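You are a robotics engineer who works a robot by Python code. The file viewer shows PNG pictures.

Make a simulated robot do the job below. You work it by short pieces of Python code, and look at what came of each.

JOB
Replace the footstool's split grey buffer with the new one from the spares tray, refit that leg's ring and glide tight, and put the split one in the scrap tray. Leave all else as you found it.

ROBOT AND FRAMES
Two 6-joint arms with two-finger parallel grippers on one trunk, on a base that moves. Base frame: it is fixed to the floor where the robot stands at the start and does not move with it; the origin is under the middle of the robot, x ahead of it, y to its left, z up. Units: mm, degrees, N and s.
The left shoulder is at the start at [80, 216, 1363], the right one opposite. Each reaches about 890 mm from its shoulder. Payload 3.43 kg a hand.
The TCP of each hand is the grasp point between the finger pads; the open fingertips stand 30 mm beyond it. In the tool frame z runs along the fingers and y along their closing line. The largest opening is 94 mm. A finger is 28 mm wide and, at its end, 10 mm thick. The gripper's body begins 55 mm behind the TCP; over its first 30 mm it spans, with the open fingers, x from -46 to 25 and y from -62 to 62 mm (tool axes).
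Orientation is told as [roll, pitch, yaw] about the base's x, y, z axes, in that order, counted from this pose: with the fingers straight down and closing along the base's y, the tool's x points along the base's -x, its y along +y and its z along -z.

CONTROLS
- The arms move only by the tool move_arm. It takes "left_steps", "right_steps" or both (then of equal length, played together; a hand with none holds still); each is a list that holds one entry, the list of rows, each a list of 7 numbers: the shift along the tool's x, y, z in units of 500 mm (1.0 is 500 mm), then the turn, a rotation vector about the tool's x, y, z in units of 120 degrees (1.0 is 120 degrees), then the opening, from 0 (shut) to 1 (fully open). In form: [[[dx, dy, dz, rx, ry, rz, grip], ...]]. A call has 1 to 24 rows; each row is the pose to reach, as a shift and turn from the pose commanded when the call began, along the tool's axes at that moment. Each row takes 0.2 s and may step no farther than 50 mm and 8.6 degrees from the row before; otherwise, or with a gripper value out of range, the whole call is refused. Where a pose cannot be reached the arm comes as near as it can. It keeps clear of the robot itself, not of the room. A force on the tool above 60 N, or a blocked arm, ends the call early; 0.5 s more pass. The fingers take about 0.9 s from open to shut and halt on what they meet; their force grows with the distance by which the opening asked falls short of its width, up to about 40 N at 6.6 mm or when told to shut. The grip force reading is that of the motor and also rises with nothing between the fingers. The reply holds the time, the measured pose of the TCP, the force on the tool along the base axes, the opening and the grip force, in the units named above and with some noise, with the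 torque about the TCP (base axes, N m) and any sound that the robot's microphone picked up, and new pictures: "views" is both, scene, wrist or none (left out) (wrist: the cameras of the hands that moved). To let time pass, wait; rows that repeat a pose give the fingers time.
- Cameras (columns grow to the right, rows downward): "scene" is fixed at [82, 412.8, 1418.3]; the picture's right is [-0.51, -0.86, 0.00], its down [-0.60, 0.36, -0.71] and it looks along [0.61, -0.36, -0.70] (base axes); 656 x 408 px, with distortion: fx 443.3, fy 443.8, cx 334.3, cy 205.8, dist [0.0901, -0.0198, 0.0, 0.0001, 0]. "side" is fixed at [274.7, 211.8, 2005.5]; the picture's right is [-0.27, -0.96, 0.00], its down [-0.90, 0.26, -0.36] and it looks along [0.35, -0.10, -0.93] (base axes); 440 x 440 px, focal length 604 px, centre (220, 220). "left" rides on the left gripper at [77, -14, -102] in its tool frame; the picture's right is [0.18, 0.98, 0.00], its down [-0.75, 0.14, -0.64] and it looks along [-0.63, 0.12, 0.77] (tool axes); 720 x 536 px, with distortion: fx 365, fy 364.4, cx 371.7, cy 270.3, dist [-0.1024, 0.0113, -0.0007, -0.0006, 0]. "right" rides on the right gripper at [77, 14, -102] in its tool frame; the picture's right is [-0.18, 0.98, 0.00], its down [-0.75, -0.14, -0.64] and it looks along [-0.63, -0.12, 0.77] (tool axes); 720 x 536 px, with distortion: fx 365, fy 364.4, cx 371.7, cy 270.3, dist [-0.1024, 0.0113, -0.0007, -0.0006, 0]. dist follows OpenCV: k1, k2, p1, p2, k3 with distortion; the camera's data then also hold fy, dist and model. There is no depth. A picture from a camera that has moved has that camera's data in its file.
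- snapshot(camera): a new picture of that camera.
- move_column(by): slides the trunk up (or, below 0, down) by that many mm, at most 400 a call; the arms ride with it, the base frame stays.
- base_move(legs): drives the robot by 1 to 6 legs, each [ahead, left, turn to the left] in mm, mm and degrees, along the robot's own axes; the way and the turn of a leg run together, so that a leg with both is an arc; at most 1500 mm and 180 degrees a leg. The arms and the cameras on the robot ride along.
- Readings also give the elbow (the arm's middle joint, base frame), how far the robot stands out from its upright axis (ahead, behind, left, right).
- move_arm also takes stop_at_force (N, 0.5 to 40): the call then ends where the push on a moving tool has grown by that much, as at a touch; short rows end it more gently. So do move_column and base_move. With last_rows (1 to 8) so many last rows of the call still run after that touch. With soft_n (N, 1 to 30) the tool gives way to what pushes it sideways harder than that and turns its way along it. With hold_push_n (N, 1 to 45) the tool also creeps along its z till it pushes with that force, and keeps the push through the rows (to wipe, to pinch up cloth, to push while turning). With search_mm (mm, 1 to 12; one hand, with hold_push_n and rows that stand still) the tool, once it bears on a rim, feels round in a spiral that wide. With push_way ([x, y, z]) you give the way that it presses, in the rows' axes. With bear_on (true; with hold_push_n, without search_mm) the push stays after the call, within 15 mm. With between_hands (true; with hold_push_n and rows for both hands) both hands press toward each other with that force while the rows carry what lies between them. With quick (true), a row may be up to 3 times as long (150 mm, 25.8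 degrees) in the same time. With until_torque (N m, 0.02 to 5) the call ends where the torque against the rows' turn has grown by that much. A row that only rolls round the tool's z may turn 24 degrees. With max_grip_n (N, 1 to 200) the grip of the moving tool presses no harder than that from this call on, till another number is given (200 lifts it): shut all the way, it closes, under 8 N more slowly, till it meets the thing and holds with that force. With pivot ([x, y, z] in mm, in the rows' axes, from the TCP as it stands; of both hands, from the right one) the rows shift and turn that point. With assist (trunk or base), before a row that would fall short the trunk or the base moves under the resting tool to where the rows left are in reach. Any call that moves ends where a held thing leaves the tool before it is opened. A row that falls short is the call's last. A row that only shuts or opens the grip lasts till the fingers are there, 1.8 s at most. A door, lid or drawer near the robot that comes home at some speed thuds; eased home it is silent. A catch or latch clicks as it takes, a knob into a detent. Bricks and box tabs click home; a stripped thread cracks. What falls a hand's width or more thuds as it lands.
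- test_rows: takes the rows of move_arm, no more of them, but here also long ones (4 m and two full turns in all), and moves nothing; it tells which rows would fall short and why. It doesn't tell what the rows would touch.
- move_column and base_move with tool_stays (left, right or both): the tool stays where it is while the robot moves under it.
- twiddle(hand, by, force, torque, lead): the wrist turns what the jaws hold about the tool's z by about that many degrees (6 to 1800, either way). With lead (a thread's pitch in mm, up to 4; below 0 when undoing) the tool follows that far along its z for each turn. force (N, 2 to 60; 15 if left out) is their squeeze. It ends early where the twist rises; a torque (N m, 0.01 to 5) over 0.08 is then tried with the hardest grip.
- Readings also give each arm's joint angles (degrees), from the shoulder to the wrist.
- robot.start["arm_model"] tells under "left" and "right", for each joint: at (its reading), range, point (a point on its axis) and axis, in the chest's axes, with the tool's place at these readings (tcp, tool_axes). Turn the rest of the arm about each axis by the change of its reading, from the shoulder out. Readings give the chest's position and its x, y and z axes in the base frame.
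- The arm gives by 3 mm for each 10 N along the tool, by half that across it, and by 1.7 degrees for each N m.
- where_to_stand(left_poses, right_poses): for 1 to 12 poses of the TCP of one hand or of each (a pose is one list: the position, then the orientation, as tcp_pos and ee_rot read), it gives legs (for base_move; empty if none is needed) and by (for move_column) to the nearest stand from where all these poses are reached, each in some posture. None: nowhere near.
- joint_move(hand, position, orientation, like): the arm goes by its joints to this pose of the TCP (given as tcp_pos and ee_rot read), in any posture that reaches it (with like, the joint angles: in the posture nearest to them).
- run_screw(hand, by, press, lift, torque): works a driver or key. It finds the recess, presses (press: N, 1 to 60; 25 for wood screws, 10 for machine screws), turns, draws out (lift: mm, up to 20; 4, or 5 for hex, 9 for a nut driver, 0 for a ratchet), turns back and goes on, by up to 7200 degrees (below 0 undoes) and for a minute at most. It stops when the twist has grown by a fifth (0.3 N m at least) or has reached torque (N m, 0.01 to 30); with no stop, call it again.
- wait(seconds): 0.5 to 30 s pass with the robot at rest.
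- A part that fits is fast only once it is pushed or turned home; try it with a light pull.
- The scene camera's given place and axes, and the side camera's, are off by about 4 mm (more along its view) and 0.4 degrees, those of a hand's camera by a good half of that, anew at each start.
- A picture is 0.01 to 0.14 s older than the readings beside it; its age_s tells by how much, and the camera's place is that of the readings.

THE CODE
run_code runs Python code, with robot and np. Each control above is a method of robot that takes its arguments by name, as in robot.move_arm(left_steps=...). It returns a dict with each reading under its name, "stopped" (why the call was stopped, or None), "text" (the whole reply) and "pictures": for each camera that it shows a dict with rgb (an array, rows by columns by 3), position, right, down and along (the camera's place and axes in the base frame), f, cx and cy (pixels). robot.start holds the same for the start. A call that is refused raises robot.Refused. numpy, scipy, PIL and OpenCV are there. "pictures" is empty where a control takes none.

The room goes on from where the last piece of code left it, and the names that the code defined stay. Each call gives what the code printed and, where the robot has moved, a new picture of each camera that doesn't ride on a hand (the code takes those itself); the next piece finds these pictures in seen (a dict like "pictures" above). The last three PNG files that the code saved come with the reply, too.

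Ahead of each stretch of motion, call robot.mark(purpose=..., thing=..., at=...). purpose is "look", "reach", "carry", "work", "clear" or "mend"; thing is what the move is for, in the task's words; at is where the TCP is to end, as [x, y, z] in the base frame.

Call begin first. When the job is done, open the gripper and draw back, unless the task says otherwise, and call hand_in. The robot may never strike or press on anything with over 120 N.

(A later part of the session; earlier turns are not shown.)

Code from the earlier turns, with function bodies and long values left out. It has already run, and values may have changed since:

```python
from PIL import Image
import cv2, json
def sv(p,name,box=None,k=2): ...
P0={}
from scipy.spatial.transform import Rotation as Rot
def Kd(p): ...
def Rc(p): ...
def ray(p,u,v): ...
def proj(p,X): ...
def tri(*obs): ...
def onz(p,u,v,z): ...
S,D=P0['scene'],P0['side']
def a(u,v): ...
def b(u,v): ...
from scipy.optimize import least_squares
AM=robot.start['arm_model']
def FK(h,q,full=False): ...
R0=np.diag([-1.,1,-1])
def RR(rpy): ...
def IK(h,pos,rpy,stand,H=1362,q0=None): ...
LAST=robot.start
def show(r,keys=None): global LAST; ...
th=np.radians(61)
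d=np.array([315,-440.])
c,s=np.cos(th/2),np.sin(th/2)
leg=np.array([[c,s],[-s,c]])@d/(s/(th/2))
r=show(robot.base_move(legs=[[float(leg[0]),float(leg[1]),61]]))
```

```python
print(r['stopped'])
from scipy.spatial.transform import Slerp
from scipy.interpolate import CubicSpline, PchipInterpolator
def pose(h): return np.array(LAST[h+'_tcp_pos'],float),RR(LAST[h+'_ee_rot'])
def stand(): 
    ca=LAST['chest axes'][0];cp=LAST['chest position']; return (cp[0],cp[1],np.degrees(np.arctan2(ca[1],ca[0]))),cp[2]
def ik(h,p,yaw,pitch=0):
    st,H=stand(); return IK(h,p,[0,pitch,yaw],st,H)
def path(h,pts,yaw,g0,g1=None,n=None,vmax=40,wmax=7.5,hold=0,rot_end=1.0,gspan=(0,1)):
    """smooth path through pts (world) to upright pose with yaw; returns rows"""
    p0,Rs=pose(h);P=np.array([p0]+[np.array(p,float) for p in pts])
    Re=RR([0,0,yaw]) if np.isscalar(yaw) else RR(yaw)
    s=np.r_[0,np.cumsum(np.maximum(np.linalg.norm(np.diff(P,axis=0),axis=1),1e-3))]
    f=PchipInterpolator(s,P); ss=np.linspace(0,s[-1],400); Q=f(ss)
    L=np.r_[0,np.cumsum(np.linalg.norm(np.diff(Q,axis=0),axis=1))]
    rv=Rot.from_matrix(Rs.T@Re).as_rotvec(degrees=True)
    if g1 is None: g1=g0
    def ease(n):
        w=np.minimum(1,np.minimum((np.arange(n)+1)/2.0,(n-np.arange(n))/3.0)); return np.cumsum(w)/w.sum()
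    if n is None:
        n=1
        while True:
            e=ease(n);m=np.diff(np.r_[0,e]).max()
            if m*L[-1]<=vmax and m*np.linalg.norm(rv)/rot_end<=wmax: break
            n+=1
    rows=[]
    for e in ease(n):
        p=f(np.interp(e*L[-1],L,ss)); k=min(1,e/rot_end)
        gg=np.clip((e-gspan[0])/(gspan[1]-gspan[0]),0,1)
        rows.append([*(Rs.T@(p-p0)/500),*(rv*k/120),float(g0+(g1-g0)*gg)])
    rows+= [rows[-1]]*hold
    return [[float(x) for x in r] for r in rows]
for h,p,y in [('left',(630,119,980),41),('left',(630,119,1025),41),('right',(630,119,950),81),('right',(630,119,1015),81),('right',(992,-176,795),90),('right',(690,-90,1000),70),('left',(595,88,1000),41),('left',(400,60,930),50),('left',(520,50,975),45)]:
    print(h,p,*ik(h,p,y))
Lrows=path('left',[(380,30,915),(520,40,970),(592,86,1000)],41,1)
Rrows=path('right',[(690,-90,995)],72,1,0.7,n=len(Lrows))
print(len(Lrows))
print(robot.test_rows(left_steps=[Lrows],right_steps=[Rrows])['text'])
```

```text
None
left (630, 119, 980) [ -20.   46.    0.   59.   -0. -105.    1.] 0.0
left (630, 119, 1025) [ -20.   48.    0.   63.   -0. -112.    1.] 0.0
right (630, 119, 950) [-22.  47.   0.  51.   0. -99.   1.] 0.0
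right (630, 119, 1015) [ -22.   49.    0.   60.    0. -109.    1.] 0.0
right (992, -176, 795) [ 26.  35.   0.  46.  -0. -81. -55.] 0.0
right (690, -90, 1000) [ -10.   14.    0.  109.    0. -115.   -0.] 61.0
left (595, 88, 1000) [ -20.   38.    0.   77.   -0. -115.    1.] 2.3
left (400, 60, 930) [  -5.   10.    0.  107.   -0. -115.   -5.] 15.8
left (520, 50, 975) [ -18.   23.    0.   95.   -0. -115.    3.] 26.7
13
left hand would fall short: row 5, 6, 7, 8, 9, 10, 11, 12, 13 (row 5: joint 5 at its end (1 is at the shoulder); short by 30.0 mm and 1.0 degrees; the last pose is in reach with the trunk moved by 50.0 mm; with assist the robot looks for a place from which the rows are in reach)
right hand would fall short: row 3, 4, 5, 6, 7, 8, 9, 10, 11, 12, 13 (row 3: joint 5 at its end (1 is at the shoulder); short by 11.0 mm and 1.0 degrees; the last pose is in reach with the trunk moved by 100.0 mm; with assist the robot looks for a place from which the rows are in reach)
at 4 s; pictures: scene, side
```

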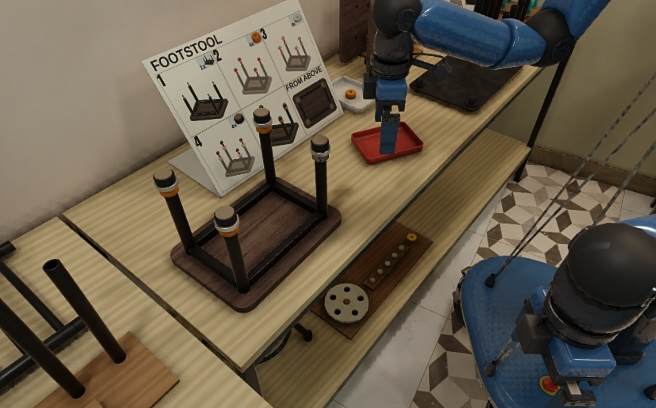

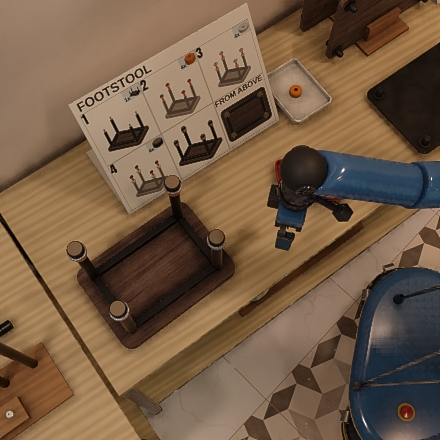

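```python
Lrows=path('left',[(400,80,900),(520,72,935),(590,85,985)],41,1)
Rrows=path('right',[(765,-65,926)],74,1,0.7,n=len(Lrows))
t=robot.test_rows(left_steps=[Lrows],right_steps=[Rrows])['text'];print(t)
if 'fall short' not in t:
    robot.mark(purpose='reach',thing='glide on the leg with the split grey buffer',at=[590,85,985])
    r=show(robot.move_arm(left_steps=[Lrows],right_steps=[Rrows]))
    L1=robot.snapshot(camera='left')['pictures']['left'];sv(L1,'a.png',None,2)
```

```text
every row is in reach
clock: 7.5
left_tcp_pos: [591.4, 85.7, 985.9]
left_ee_rot: [-0.2, 0.0, 41.3]
left_ft_force: [-0.4, -0.5, -0.4]
left_torque: [-0.03, 0.02, -0.07]
left_width: 94.1
left_gripper_force: 0.0
left_joint angles: [-20.0, 36.8, 0.0, 77.3, 0.3, -114.1, 1.2]
left_elbow: [358.7, -111.1, 1095.1]
right_tcp_pos: [763.3, -65.3, 925.7]
right_ee_rot: [-0.1, 0.0, 74.0]
right_ft_force: [-0.8, 0.1, -0.5]
right_torque: [-0.02, -0.01, 0.03]
right_width: 66.1
right_gripper_force: 0.1
right_joint angles: [-2.0, 21.6, 0.0, 91.7, -0.1, -113.3, -11.9]
right_elbow: [619.5, -336.7, 1041.6]
left joints allow a turn about the tool's z of: [170.0, -170.0]
right joints allow a turn about the tool's z of: [180.0, -160.0]
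trunk travel left (down, up): [-694.0, 146.0]
robot x, y, heading: [312.3, -449.2, 60.1]
stands out: [649.0, 350.0, 327.0, 374.0]
chest position: [315.3, -444.9, 1363.9]
chest axes: [[0.4983, 0.867, -0.0003], [-0.867, 0.4983, -0.0001], [0.0001, 0.0003, 1.0]]
at 8 s; pictures: scene, side, a.png
```

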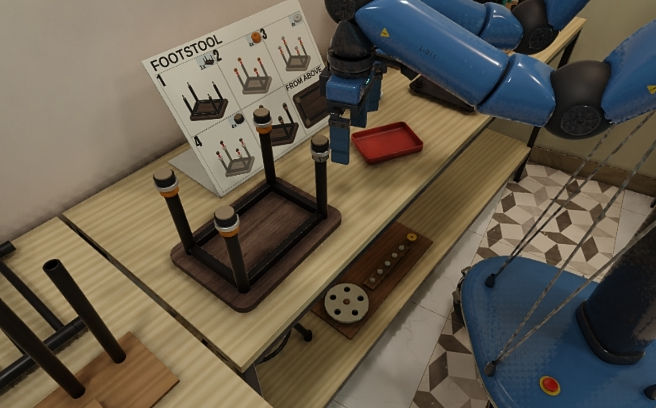

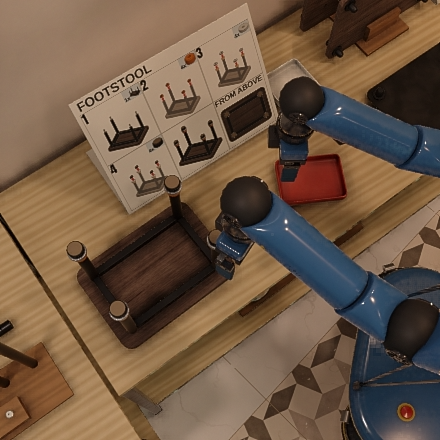

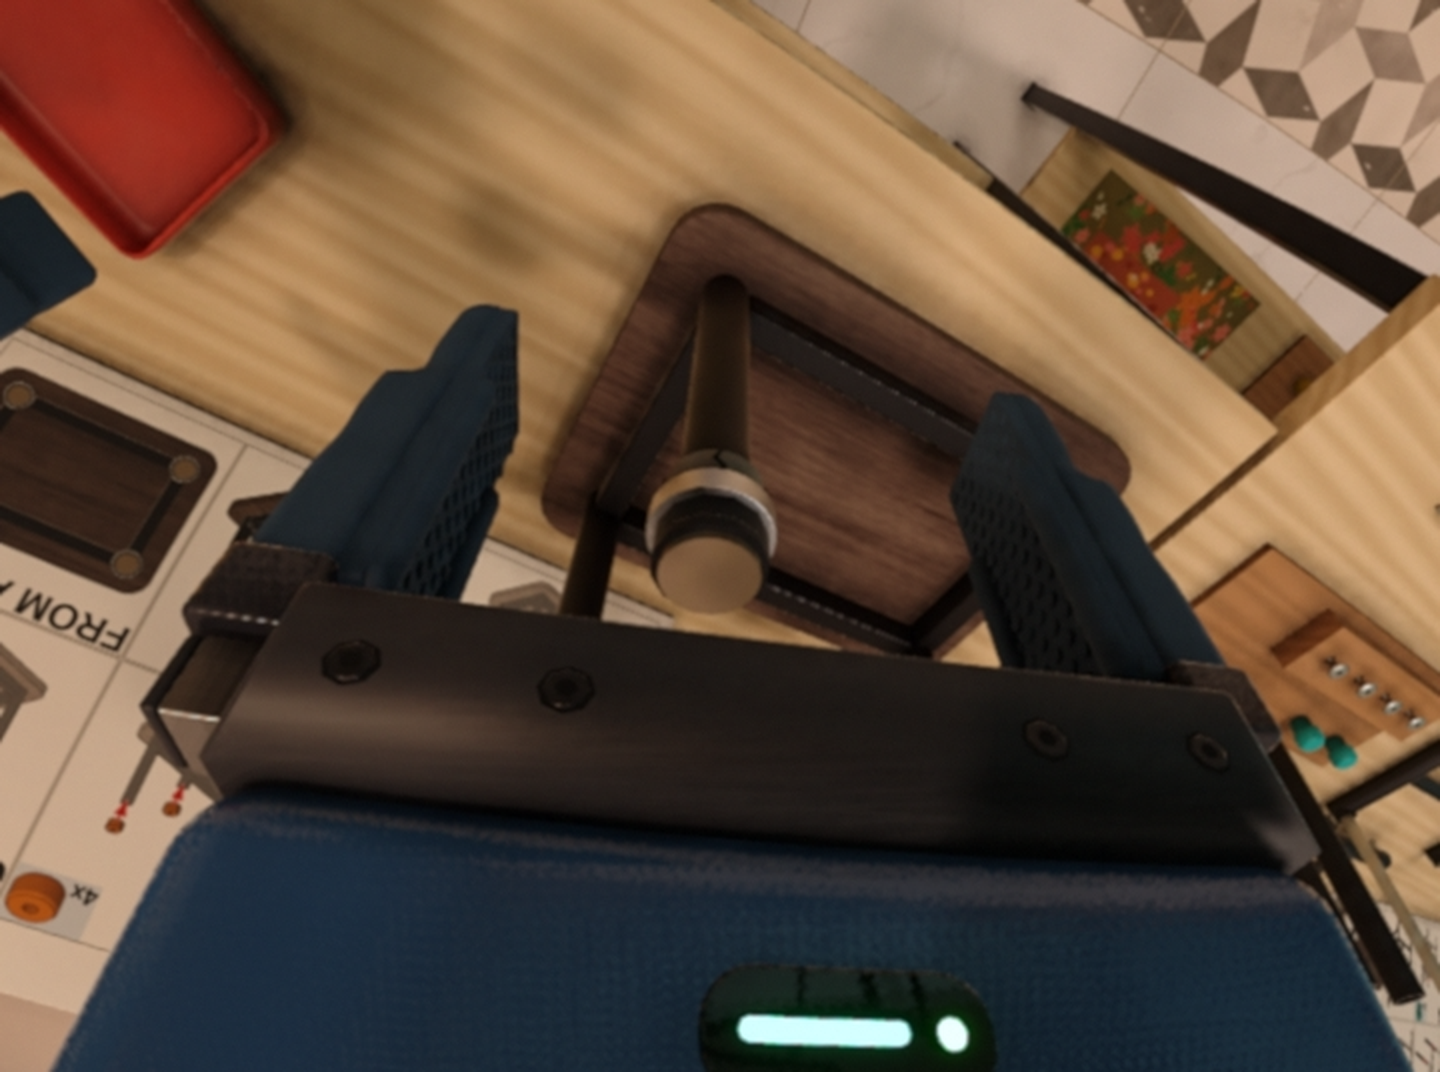

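```python
L1pose=pose('left')
print({k:v for k,v in L1.items() if k!='rgb'})
def circ(c,rad,n=60):
    t=np.linspace(0,2*np.pi,n);return np.array(c,float)+np.c_[rad*np.cos(t),rad*np.sin(t),0*t]
def over(p,name,box,k,curves=(),pts=(),gain=1.0):
    im=Image.fromarray(np.clip(255*(p['rgb']/255.)**(1/gain),0,255).astype(np.uint8)).crop(box);im=np.array(im.resize((int(im.width*k),int(im.height*k)),Image.BICUBIC))
    for C in curves:
        q=((proj(p,C)+.5-box[:2])*k-.5); cv2.polylines(im,[np.round(q*16).astype(np.int32)],False,(0,255,0),1,cv2.LINE_AA,4)
    for X in pts:
        q=((proj(p,X)[0]+.5-box[:2])*k-.5); cv2.circle(im,(int(round(q[0])),int(round(q[1]))),3,(255,0,0),-1)
    if name: Image.fromarray(im).save(name)
    return im
print(tri((L1,709/2-.5,574/2-.5),a(760,556),b(582,829)))
print(tri((L1,709/2-.5,574/2-.5),a(760,556)))
print(tri((L1,709/2-.5,574/2-.5),b(582,829)))
p,R=L1pose
tips=[p+R@np.array([x,y,30]) for x in(-14,14) for y in (-47,47)]
over(L1,'a.png',(220,130,560,330),4,pts=tips,gain=1.6)
over(L1,'b.png',(305,205,405,315),10,gain=1.6)
```

```text
{'position': array([ 541.2,   23.1, 1087.6]), 'right': array([-0.7873,  0.6166, -0.0031]), 'down': array([0.4716, 0.6053, 0.6412]), 'along': array([ 0.3973,  0.5034, -0.7674]), 'f': 365.0, 'cx': 371.7, 'cy': 270.3, 'fy': 364.4, 'dist': array([-0.1024,  0.0113, -0.0007, -0.0006,  0.    ]), 'model': 'radial', 'age_s': 0.124}
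(array([630.2, 116. , 959.4]), [8.8, 6.5, 3.1])
(array([627.7, 114.6, 960.8]), [7.4, 7.4])
(array([632.9, 118.3, 946.5]), [4.1, 4.1])
at 8 s; pictures: a.png, b.png
```

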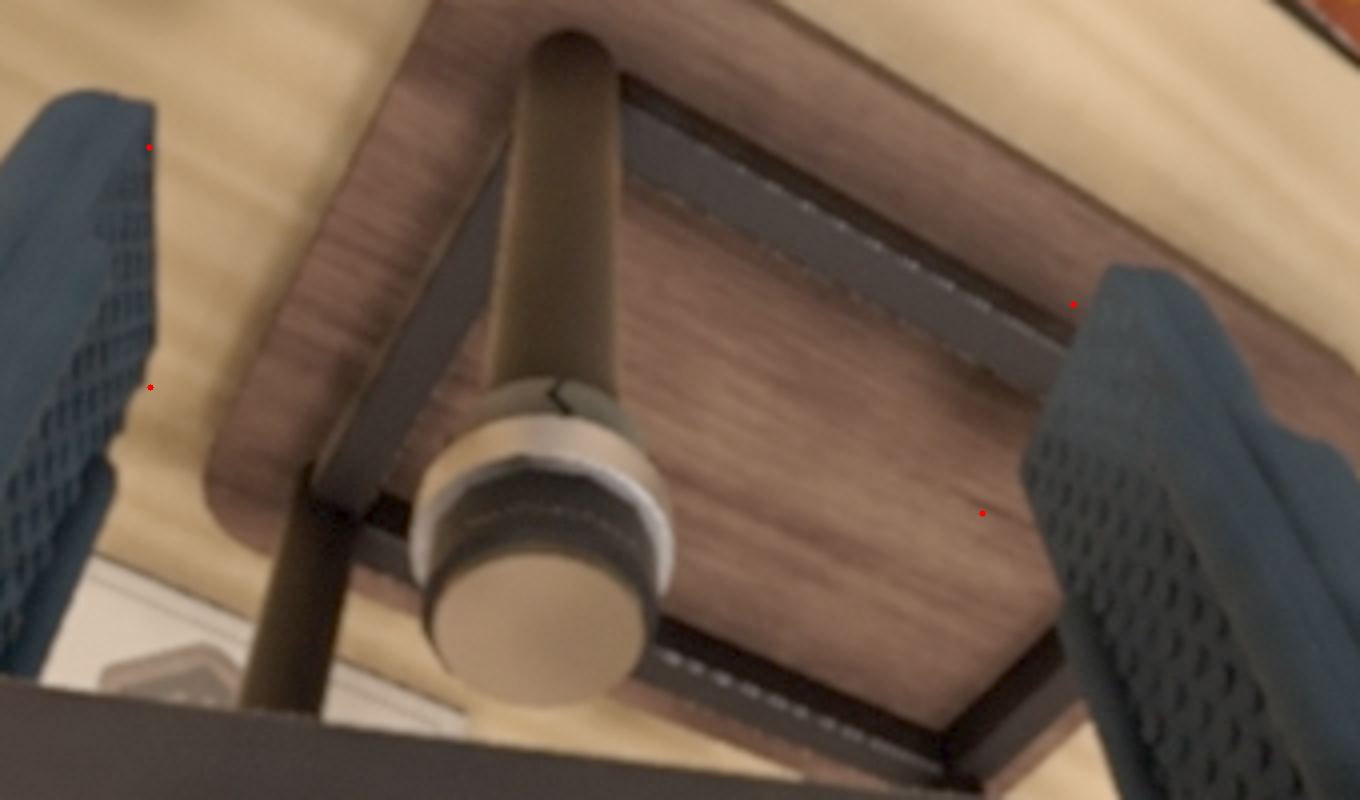

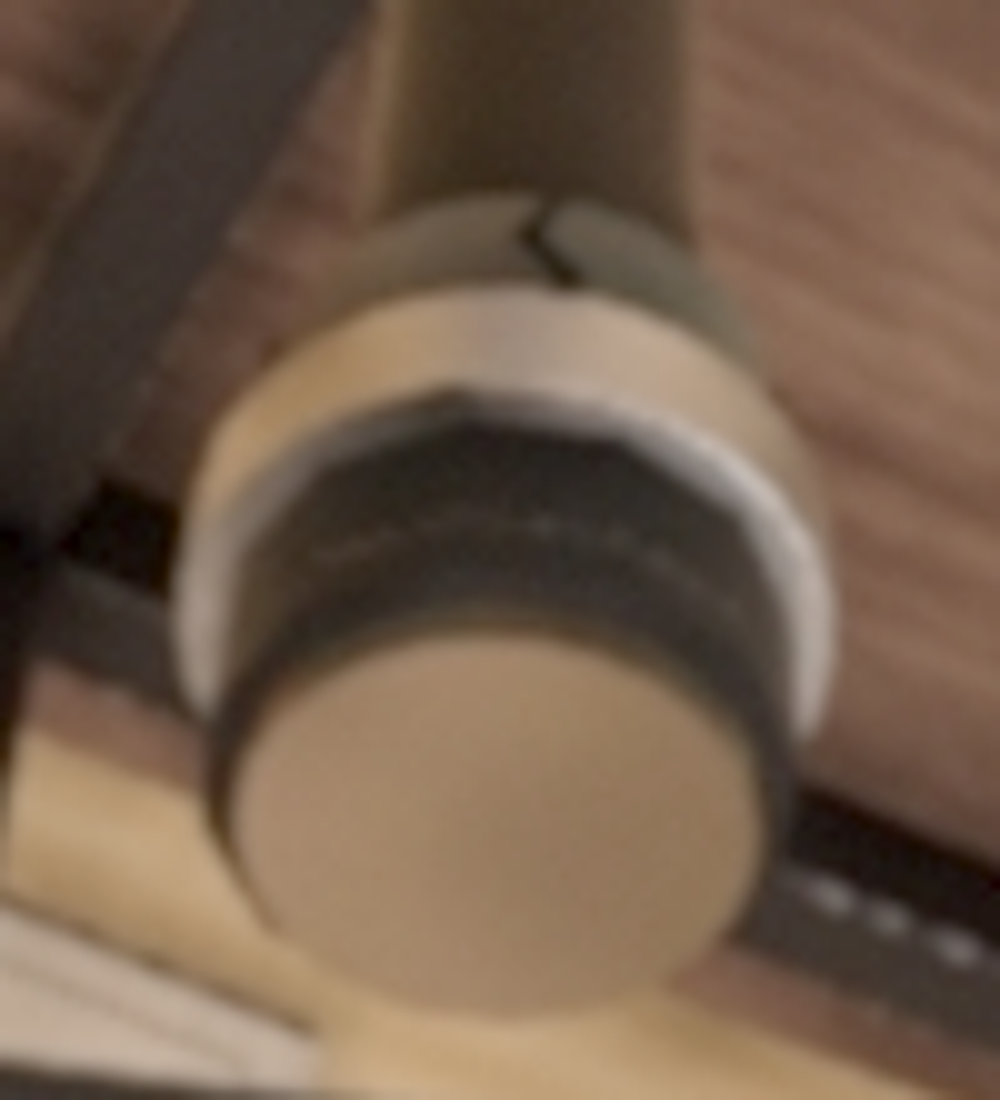

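```python
R1=robot.snapshot(camera='right')['pictures']['right'];R1pose=pose('right')
S1=seen['scene'];D1=seen['side']
sv(R1,'a.png',None,2)
def ftips(h,w=None):
    p,R=pose(h);w=LAST[h+'_width'] if w is None else w
    return [p+R@np.array([x,y*w/2,30]) for x in(-14,14) for y in (-1,1)]+[p+R@np.array([x,y*(w/2+10),30]) for x in(-14,14) for y in (-1,1)]
over(S1,'b.png',(300,90,400,180),12,pts=ftips('left')+ftips('right'),gain=1.5)
over(D1,'c.png',(195,130,325,295),8,pts=ftips('left')+ftips('right'),gain=1.5)
```

```text
at 8 s; pictures: a.png, b.png, c.png
```

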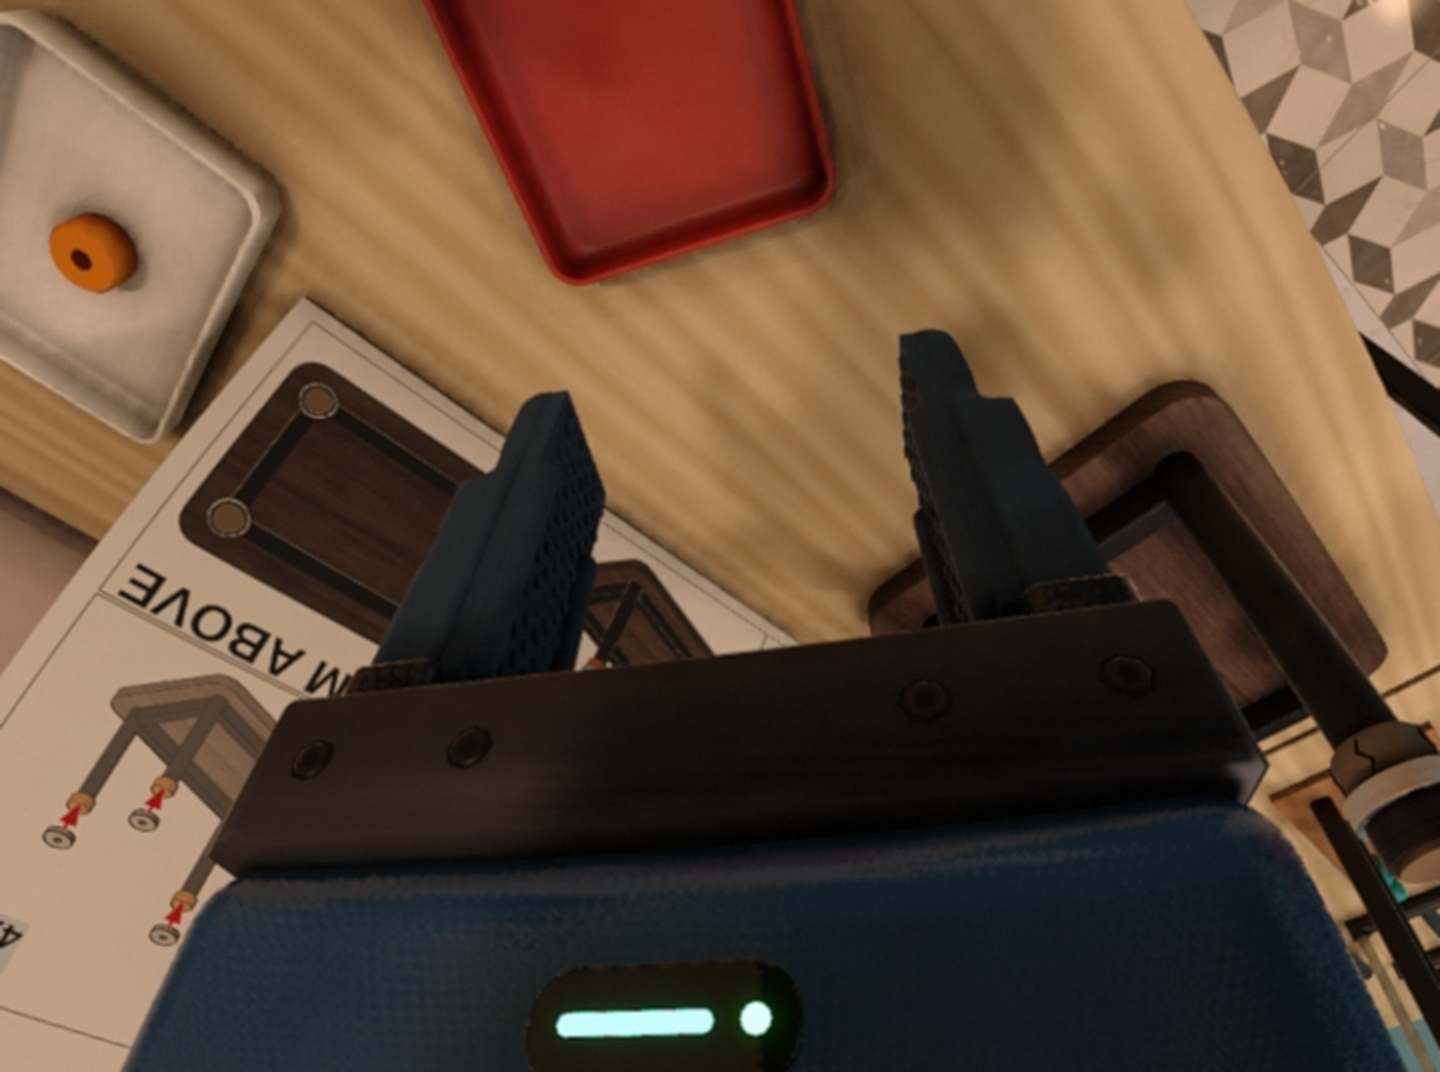

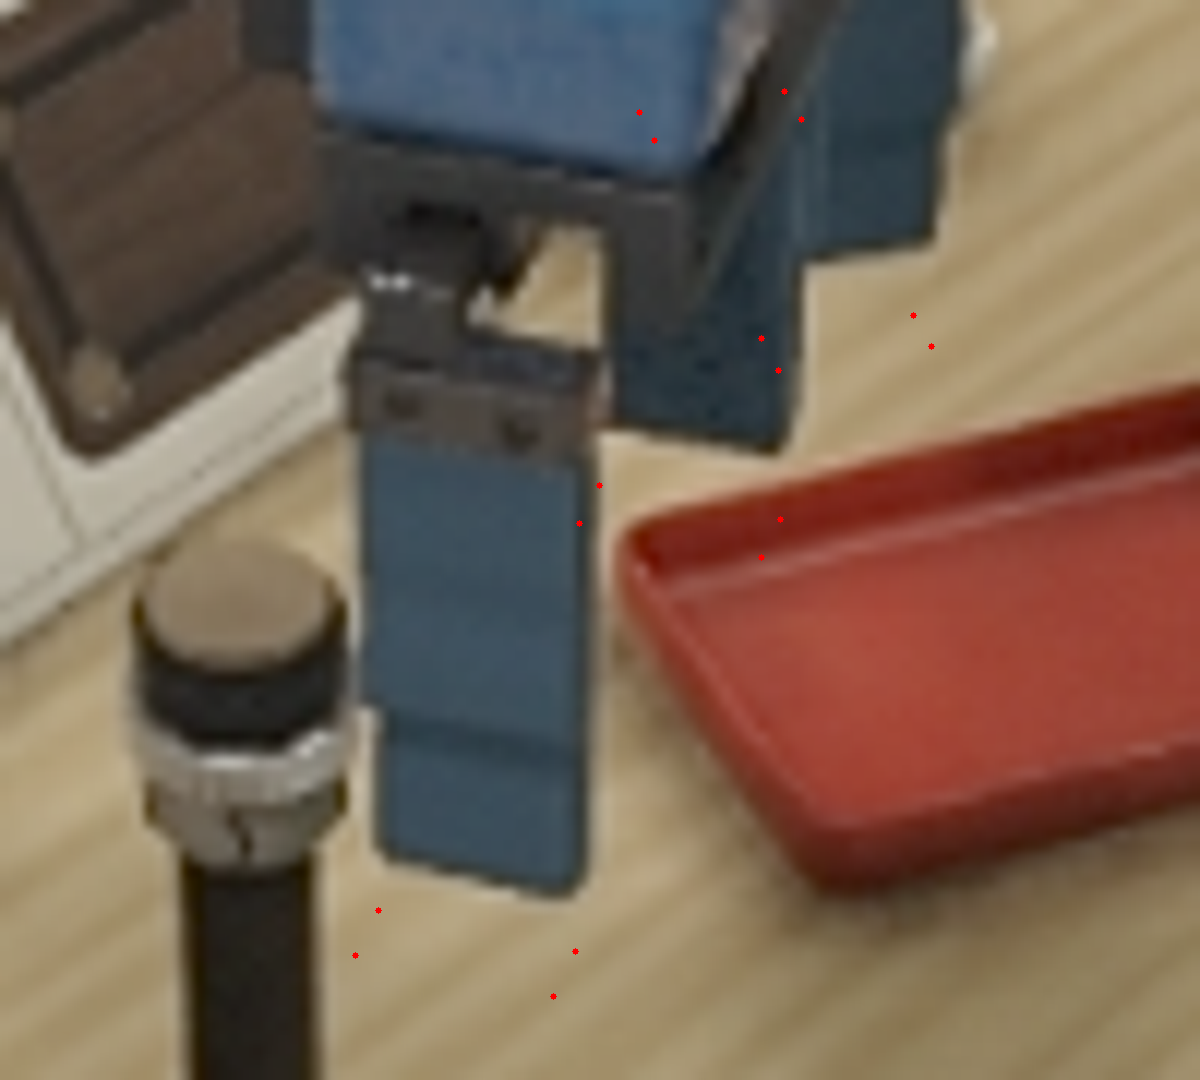

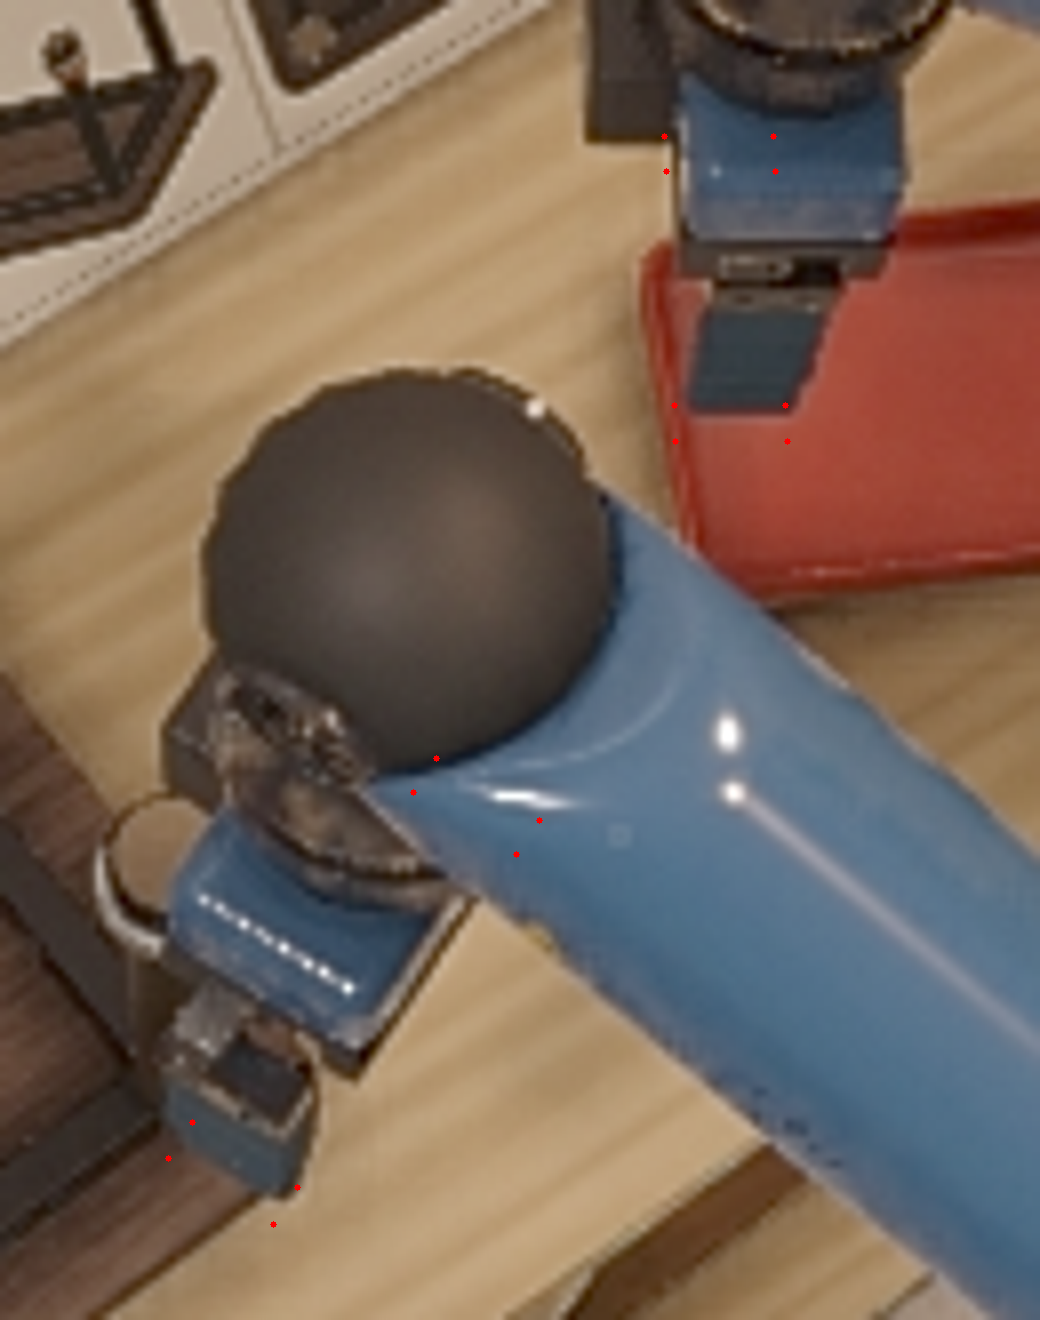

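```python
PIC={'S0':S,'D0':D,'L0':P0['left'],'R0':P0['right'],'S1':S1,'D1':D1,'L1':L1,'R1':R1}
CAM={k:{'S':'scene','D':'side','L':'left','R':'right'}[k[0]] for k in PIC}
def h2(u,v): return (u/2-.5,v/2-.5)
OBS=[('A','R1',*h2(318,400)),('B','R1',*h2(229,518)),('A','L1',*h2(17,395)),('C','L1',*h2(184,468)),('D','L1',*h2(126,564)),
('A','S0',*a(808,425)[1:]),('B','S0',*a(772,338)[1:]),('C','S0',*a(712,490)[1:]),('D','S0',*a(671,400)[1:]),
('A','D0',*b(757,403)[1:]),('B','D0',*b(734,327)[1:]),('C','D0',*b(644,472)[1:]),('D','D0',*b(618,399)[1:]),
('cc','R1',*h2(305,297)),('cc','S0',*a(855,455)[1:]),('cc','D0',*b(800,420)[1:]),
('sp','R1',*h2(81,260)),('sp','S0',*a(883,364)[1:]),('sp','D0',*b(860,313)[1:]),
('g0','L1',354.3,287.2),('g0','S0',*a(760,556)[1:]),('g0','D0',*b(582,829)[1:]),
('g1','S0',*a(525,449)[1:]),('g1','D0',*b(428,638)[1:]),('g2','S0',*a(133,697)[1:]),('g2','D0',*b(89,871)[1:]),('g3','S1',225,213),('g3','D0',*b(240,1078)[1:]),
('bc','L1',*h2(1278,432)),('bc','S1',243,373),('bc','D1',120,396),('bc','L0',362,200),
('wd','L0',177,174),('wd','R0',421,658-536),('wd','S1',347,301),('yg','L0',54,198),('yg','R0',288,728-536),('yg','S1',411,237),
('lc','L0',344,19),('lc','L1',*h2(1437,277)),('cl','S0',*a(365,788)[1:]),('cl','D0',*b(279,748)[1:])]
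def tiles(obs,name,w=12,k=7,cols=7):
    T=[]
    for n,pk,u,v in obs:
        im=np.clip(255*(PIC[pk]['rgb']/255.)**(1/1.4),0,255).astype(np.uint8);N=2*w*k
        M=np.array([[k,0,N/2-k*u],[0,k,N/2-k*v]],float);t=cv2.warpAffine(im,M,(N,N),flags=cv2.INTER_CUBIC)
        cv2.drawMarker(t,(N//2,N//2),(0,255,0),cv2.MARKER_CROSS,9,1);cv2.putText(t,n+' '+pk,(2,12),0,.45,(255,255,0),1);cv2.rectangle(t,(0,0),(N-1,N-1),(255,255,255),1);T.append(t)
    while len(T)%cols:T.append(0*T[0])
    Image.fromarray(np.vstack([np.hstack(T[i:i+cols]) for i in range(0,len(T),cols)])).save(name)
tiles(OBS,'a.png',w=14,k=7)
over(R1,'b.png',(220,140,540,330),4,pts=ftips('right')[:4],gain=1.8)
p0,Rm0=np.array(robot.start['right_tcp_pos']),RR(robot.start['right_ee_rot'])
over(P0['right'],'c.png',(200,130,560,330),4,pts=[p0+Rm0@np.array([x,y,30]) for x in(-14,14) for y in (-47,47)],gain=1.8)
```

```text
at 8 s; pictures: a.png, b.png, c.png
```

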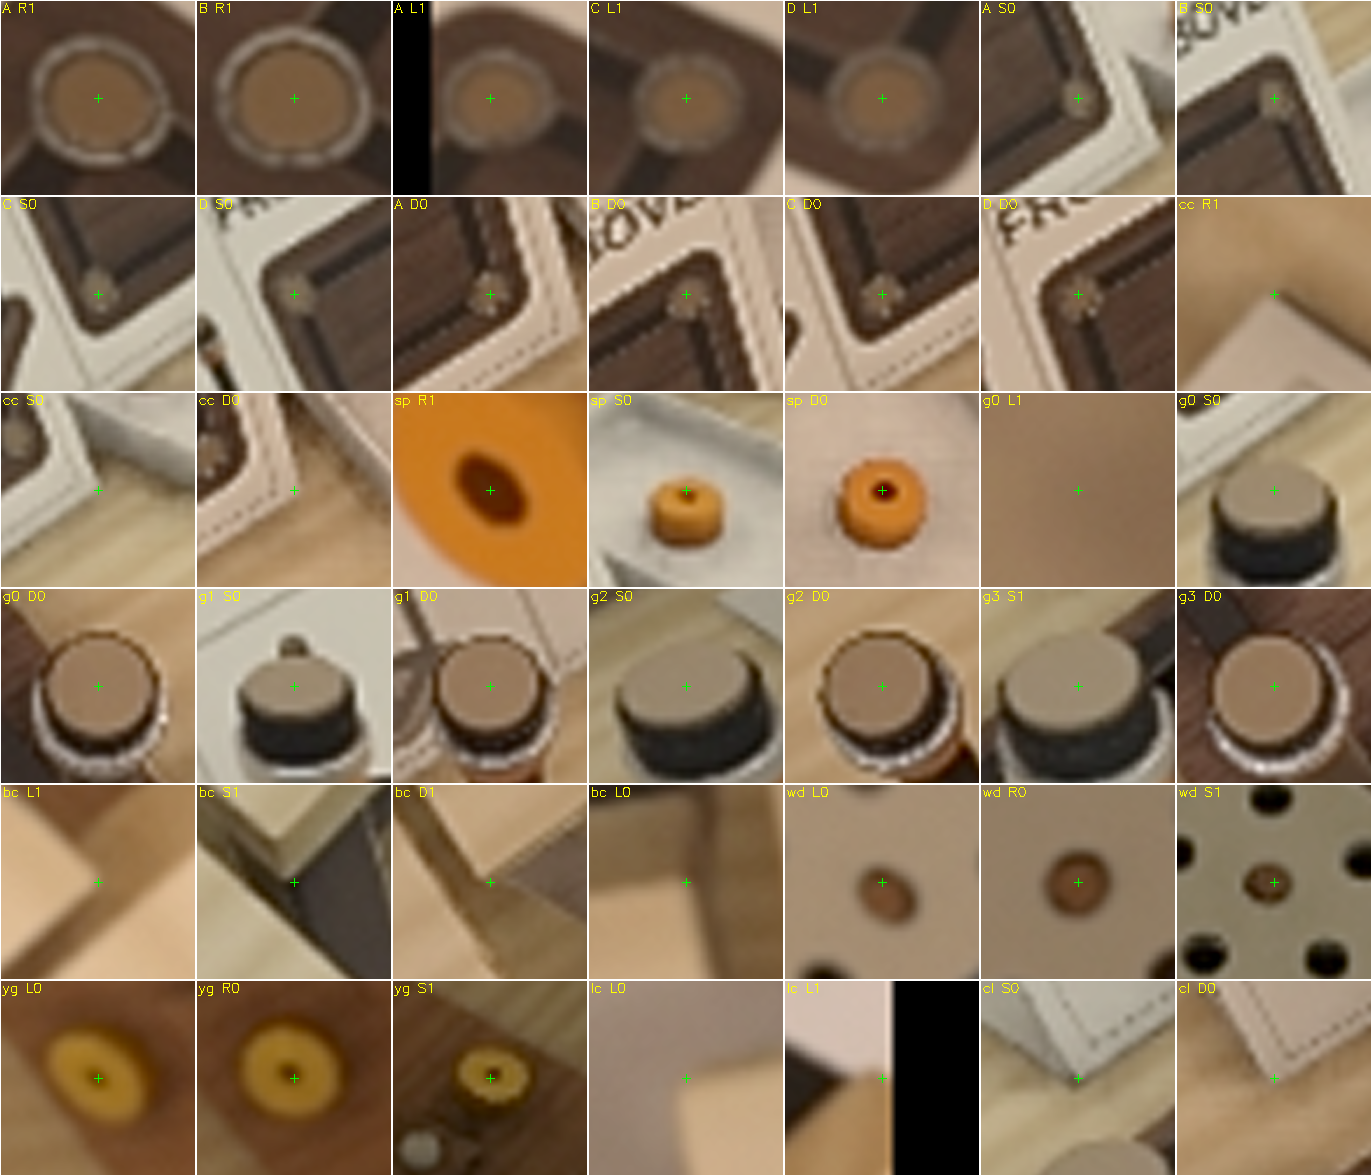

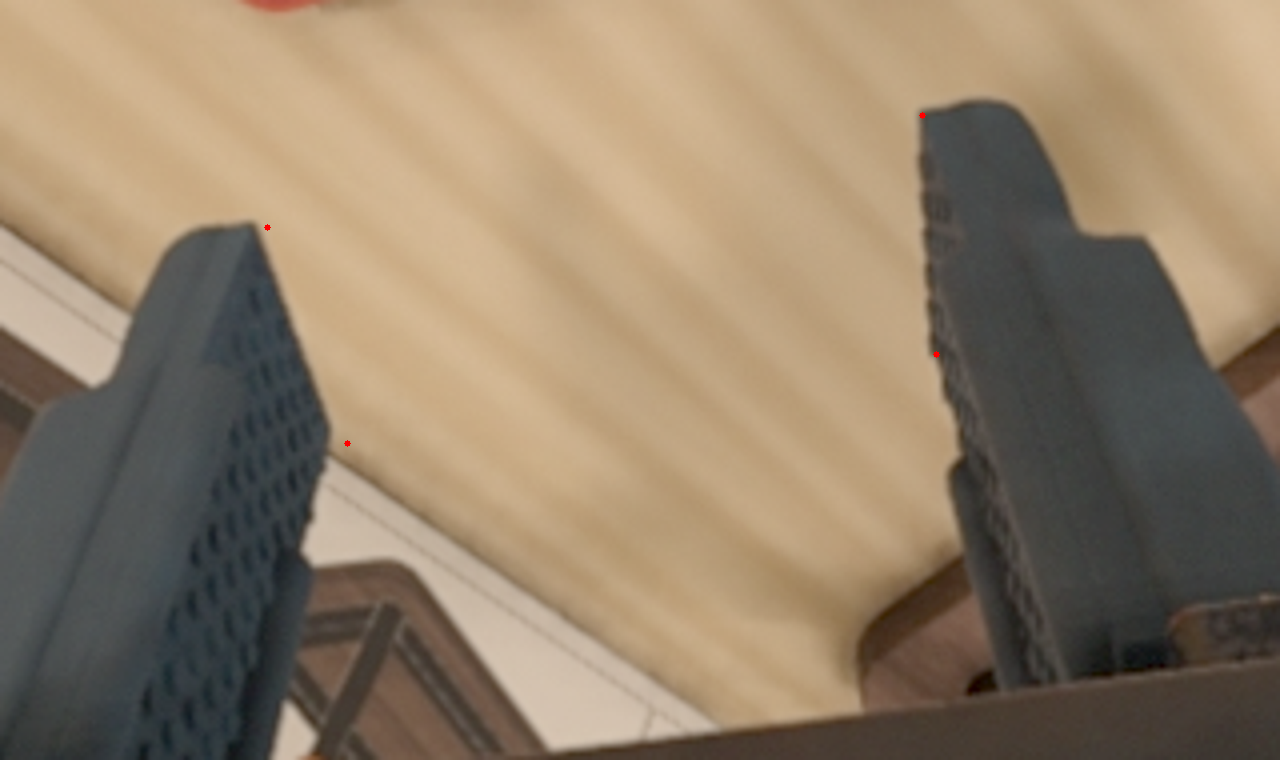

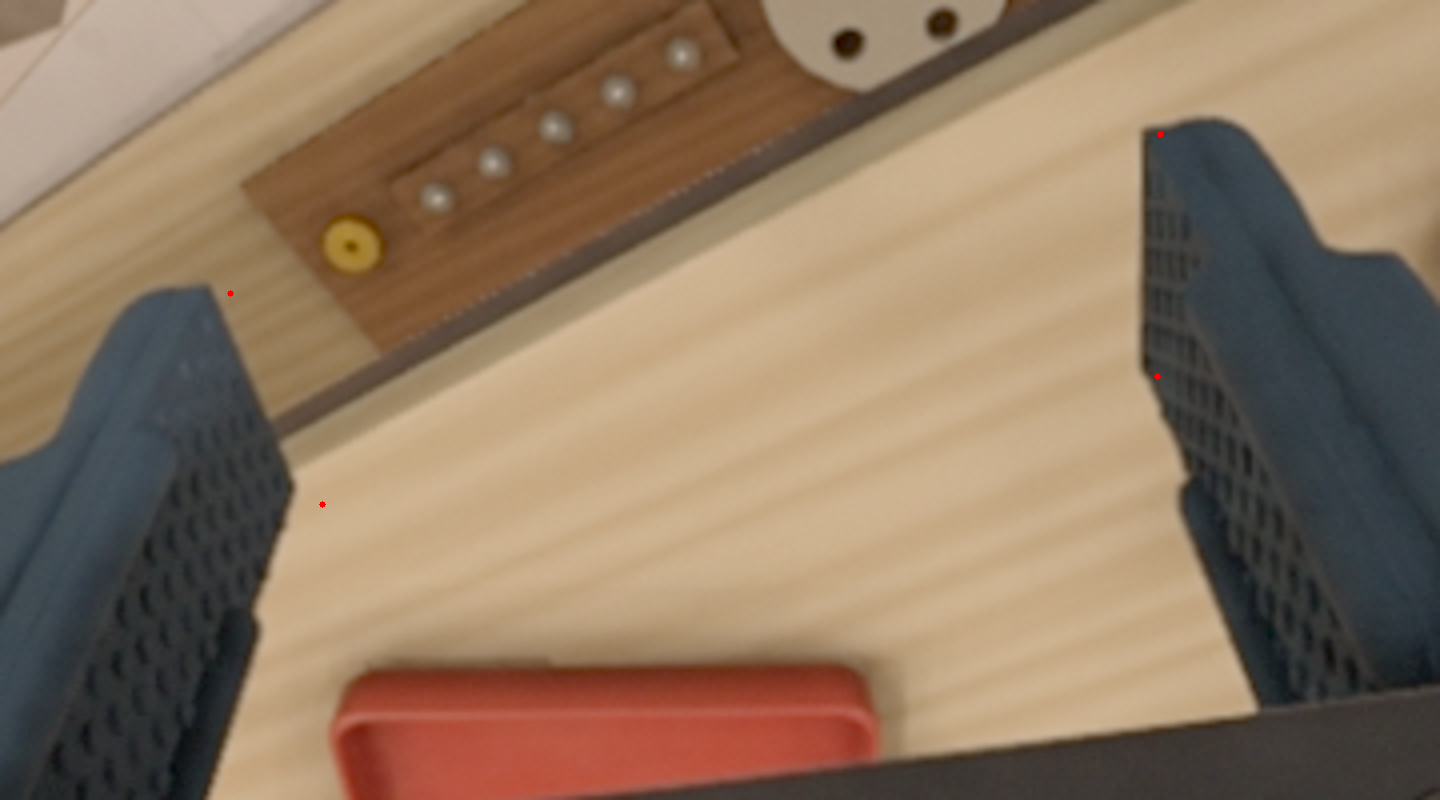

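```python
corr=[(0,2),(-1,-1),(4,1),(1,3),(2,0),(0,0),(0,2),(0,0),(2,0),(-2,0),(0,2),(0,0),(1,1),(0,0),(2,-2),(3,1),(1,-1),(0,3),(2,0),(0,0),(1,6),(2,-1),(2,-1),(0,0),(0,-1),(-3,-2),(-4,-7),(-6,0),(2,0),(-17,-36),(-10,-5),(4,-7),(6,12),(0,0),(-6,0),(1,-2),(-5,-5),(1,-4),None,None,(0,5),(-3,3)]
OB=[(n,pk,u+c[0]/7,v+c[1]/7,0.6) for (n,pk,u,v),c in zip(OBS,corr) if c]
POSE={'L1':L1pose,'R1':R1pose,'R0':(p0,Rm0),'L0':(np.array(robot.start['left_tcp_pos']),RR(robot.start['left_ee_rot']))}
def cz(box,k,u,v): return (box[0]+(u+.5)/k-.5,box[1]+(v+.5)/k-.5)
KN=[] # known points: (X, picture, u, v, sigma)
def known(posek,tp,pk,uv,sg):
    p,R=POSE[posek];KN.append((p+R@np.array(tp,float),pk,*uv,sg))
for tp,uv in [((14,-47,30),(153,103)),((-14,-47,30),(157,340)),((14,47,30),(1108,268)),((-14,47,30),(1022,470))]: known('L1',tp,'L1',cz((220,130),4,*uv),1.5)
for tp,uv in [((14,-33,30),(253,222)),((-14,-33,30),(331,430)),((14,33,30),(921,110)),((-14,33,30),(932,350))]: known('R1',tp,'R1',cz((220,140),4,*uv),1.5)
for tp,uv in [((14,-47,30),(207,286)),((-14,-47,30),(294,488)),((14,47,30),(1144,129)),((-14,47,30),(1143,368))]: known('R0',tp,'R0',cz((200,130),4,*uv),1.5)
known('L1',(14,-47,30),'S1',cz((300,90),12,782,453),.6)
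known('L1',(14,51,29),'S1',cz((300,90),12,578,901),1.2)
known('L1',(-14,51,29),'S1',cz((300,90),12,378,858),1.2)
known('R1',(14,37,29),'S1',cz((300,90),12,935,242),1.2)
known('R1',(14,37,29),'D1',cz((195,130),8,792,413),1.2)
known('R1',(-14,37,29),'D1',cz((195,130),8,688,413),1.2)
CN=['scene','side','left','right'];CAL={c:np.zeros(6) for c in CN}
def fix(p,cam,cal=None):
    c=(CAL if cal is None else cal)[cam];R=Rc(p);q=dict(p)
    q['position']=np.array(p['position'])+R.T@c[:3]
    u,_,vt=np.linalg.svd(R);R2=Rot.from_rotvec(np.radians(c[3:])).as_matrix()@(u@vt)
    q['right'],q['down'],q['along']=R2;return q
def BA(extra=None,verbose=True):
    global CAL,PT
    names=sorted({o[0] for o in OB})
    X0=[tri(*[(PIC[pk],u,v) for n2,pk,u,v,s in OB if n2==n])[0] for n in names]
    def un(x): return {c:x[6*i:6*i+6] for i,c in enumerate(CN)},{n:x[24+3*i:27+3*i] for i,n in enumerate(names)}
    def f(x):
        cal,P=un(x);Q={k:fix(PIC[k],CAM[k],cal) for k in PIC};r=[]
        for n,pk,u,v,s in OB: r+=list((proj(Q[pk],P[n])[0]-[u,v])/s)
        for X,pk,u,v,s in KN: r+=list((proj(Q[pk],X)[0]-[u,v])/s)
        for c in CN: r+=list(cal[c]/(np.array([4,4,6,.4,.4,.4])*(1 if c[0]=='s' else .6)))
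        for g in ['g1','g2','g3']: r.append((P[g][2]-P['g0'][2])/.4)
        r.append((P['cc'][2]-P['cl'][2])/.7); r.append((P['cc'][2]-P['bc'][2]-2)/1.5)
        if extra: r+=list(extra(P))
        return np.array(r)
    s=least_squares(f,np.r_[np.zeros(24),np.ravel(X0)],loss='soft_l1',f_scale=1.5)
    CAL,PT=un(s.x);sd=np.sqrt(np.diag(np.linalg.inv(s.jac.T@s.jac)));sc,sp=un(sd)
    if verbose:
        for c in CN: print(c,CAL[c].round(2),sc[c].round(2))
        for n in names: print(n,PT[n].round(1),sp[n].round(1))
        print([(o[0],o[1],(s.fun[2*i:2*i+2]*o[4]).round(1).tolist()) for i,o in enumerate(OB) if np.abs(s.fun[2*i:2*i+2]).max()>1.5])
        print([(o[1],(s.fun[2*(i+len(OB)):2*(i+len(OB))+2]*o[4]).round(1).tolist()) for i,o in enumerate(KN)])
BA()
```

```text
scene [-1.4  -0.67  4.32  0.99  0.08 -0.13] [1.83 2.11 1.9  0.13 0.12 0.14]
side [-0.7  -2.76  6.92  0.42  0.07  0.1 ] [3.16 3.48 2.77 0.16 0.15 0.14]
left [-2.49  3.71  4.4  -0.13 -0.04 -0.35] [0.51 0.6  0.94 0.14 0.12 0.11]
right [1.8  0.14 0.48 0.24 0.05 0.39] [0.6  0.58 0.91 0.19 0.18 0.18]
A [947.1 -86.7 772.6] [1.7 0.8 1.9]
B [975.4 -76.8 822.7] [2.1 0.9 1.9]
C [ 9.181e+02 -1.000e-01  7.714e+02] [2.7 0.9 2.8]
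D [945.6   9.9 822.7] [2.6 0.9 2.3]
bc [429.7 381.3 739. ] [0.8 0.6 1.4]
cc [ 941.6 -119.8  741.3] [1.5 0.9 1.7]
cl [805.2 274.7 741.3] [1.8 1.2 1.8]
g0 [631.7 119.6 948.6] [0.7 0.7 1.1]
g1 [760.5 171.7 948.6] [1.5 1.  1.2]
g2 [680.  375.1 948.6] [1.4 1.  1.2]
g3 [551.4 323.2 948.7] [1.3 0.9 1.2]
sp [1002.6 -179.7  757.5] [3.2 1.4 3.3]
wd [719.3  -2.1 224.6] [3.4 2.2 5.4]
yg [ 835.5 -346.8  209.8] [5.1 5.  7.2]
[]
[('L1', [1.2, -0.6]), ('L1', [0.4, 3.1]), ('L1', [-0.2, -1.8]), ('L1', [-2.5, 2.4]), ('R1', [-0.3, -1.6]), ('R1', [0.5, 0.9]), ('R1', [-3.2, -0.6]), ('R1', [-2.3, -0.5]), ('R0', [2.0, -1.0]), ('R0', [3.3, 1.6]), ('R0', [1.0, -0.4]), ('R0', [0.6, 0.8]), ('S1', [-0.2, 0.7]), ('S1', [0.5, -2.4]), ('S1', [0.6, -2.3]), ('S1', [0.3, -1.6]), ('D1', [0.9, -2.6]), ('D1', [-0.1, -2.6])]
at 8 s; pictures: none, as the robot has not moved
```

```python
Q={k:fix(PIC[k],CAM[k]) for k in PIC}
g=PT['g0'].copy()
def stack(g,spec): return [circ(g+[0,0,-dz],d/2) for dz,d in spec]
spec=[(0,26),(2,29),(17,29),(17,34),(25,34),(41,29)]
over(Q['L1'],'a.png',(305,205,405,315),10,curves=stack(g,spec),gain=1.6)
im1=over(Q['S0'],None,(300,128,340,178),18,curves=stack(g,spec),gain=1.5)
im2=over(Q['R1'],None,(645,350,720,450),9,curves=stack(g,spec),gain=1.8)
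Image.fromarray(np.hstack([im1,im2])).save('b.png')
over(Q['R1'],'c.png',(10,90,90,160),12,curves=stack(PT['sp'],[(0,8),(0,27),(16,28)]),gain=1.3)
```

```text
at 8 s; pictures: a.png, b.png, c.png
```

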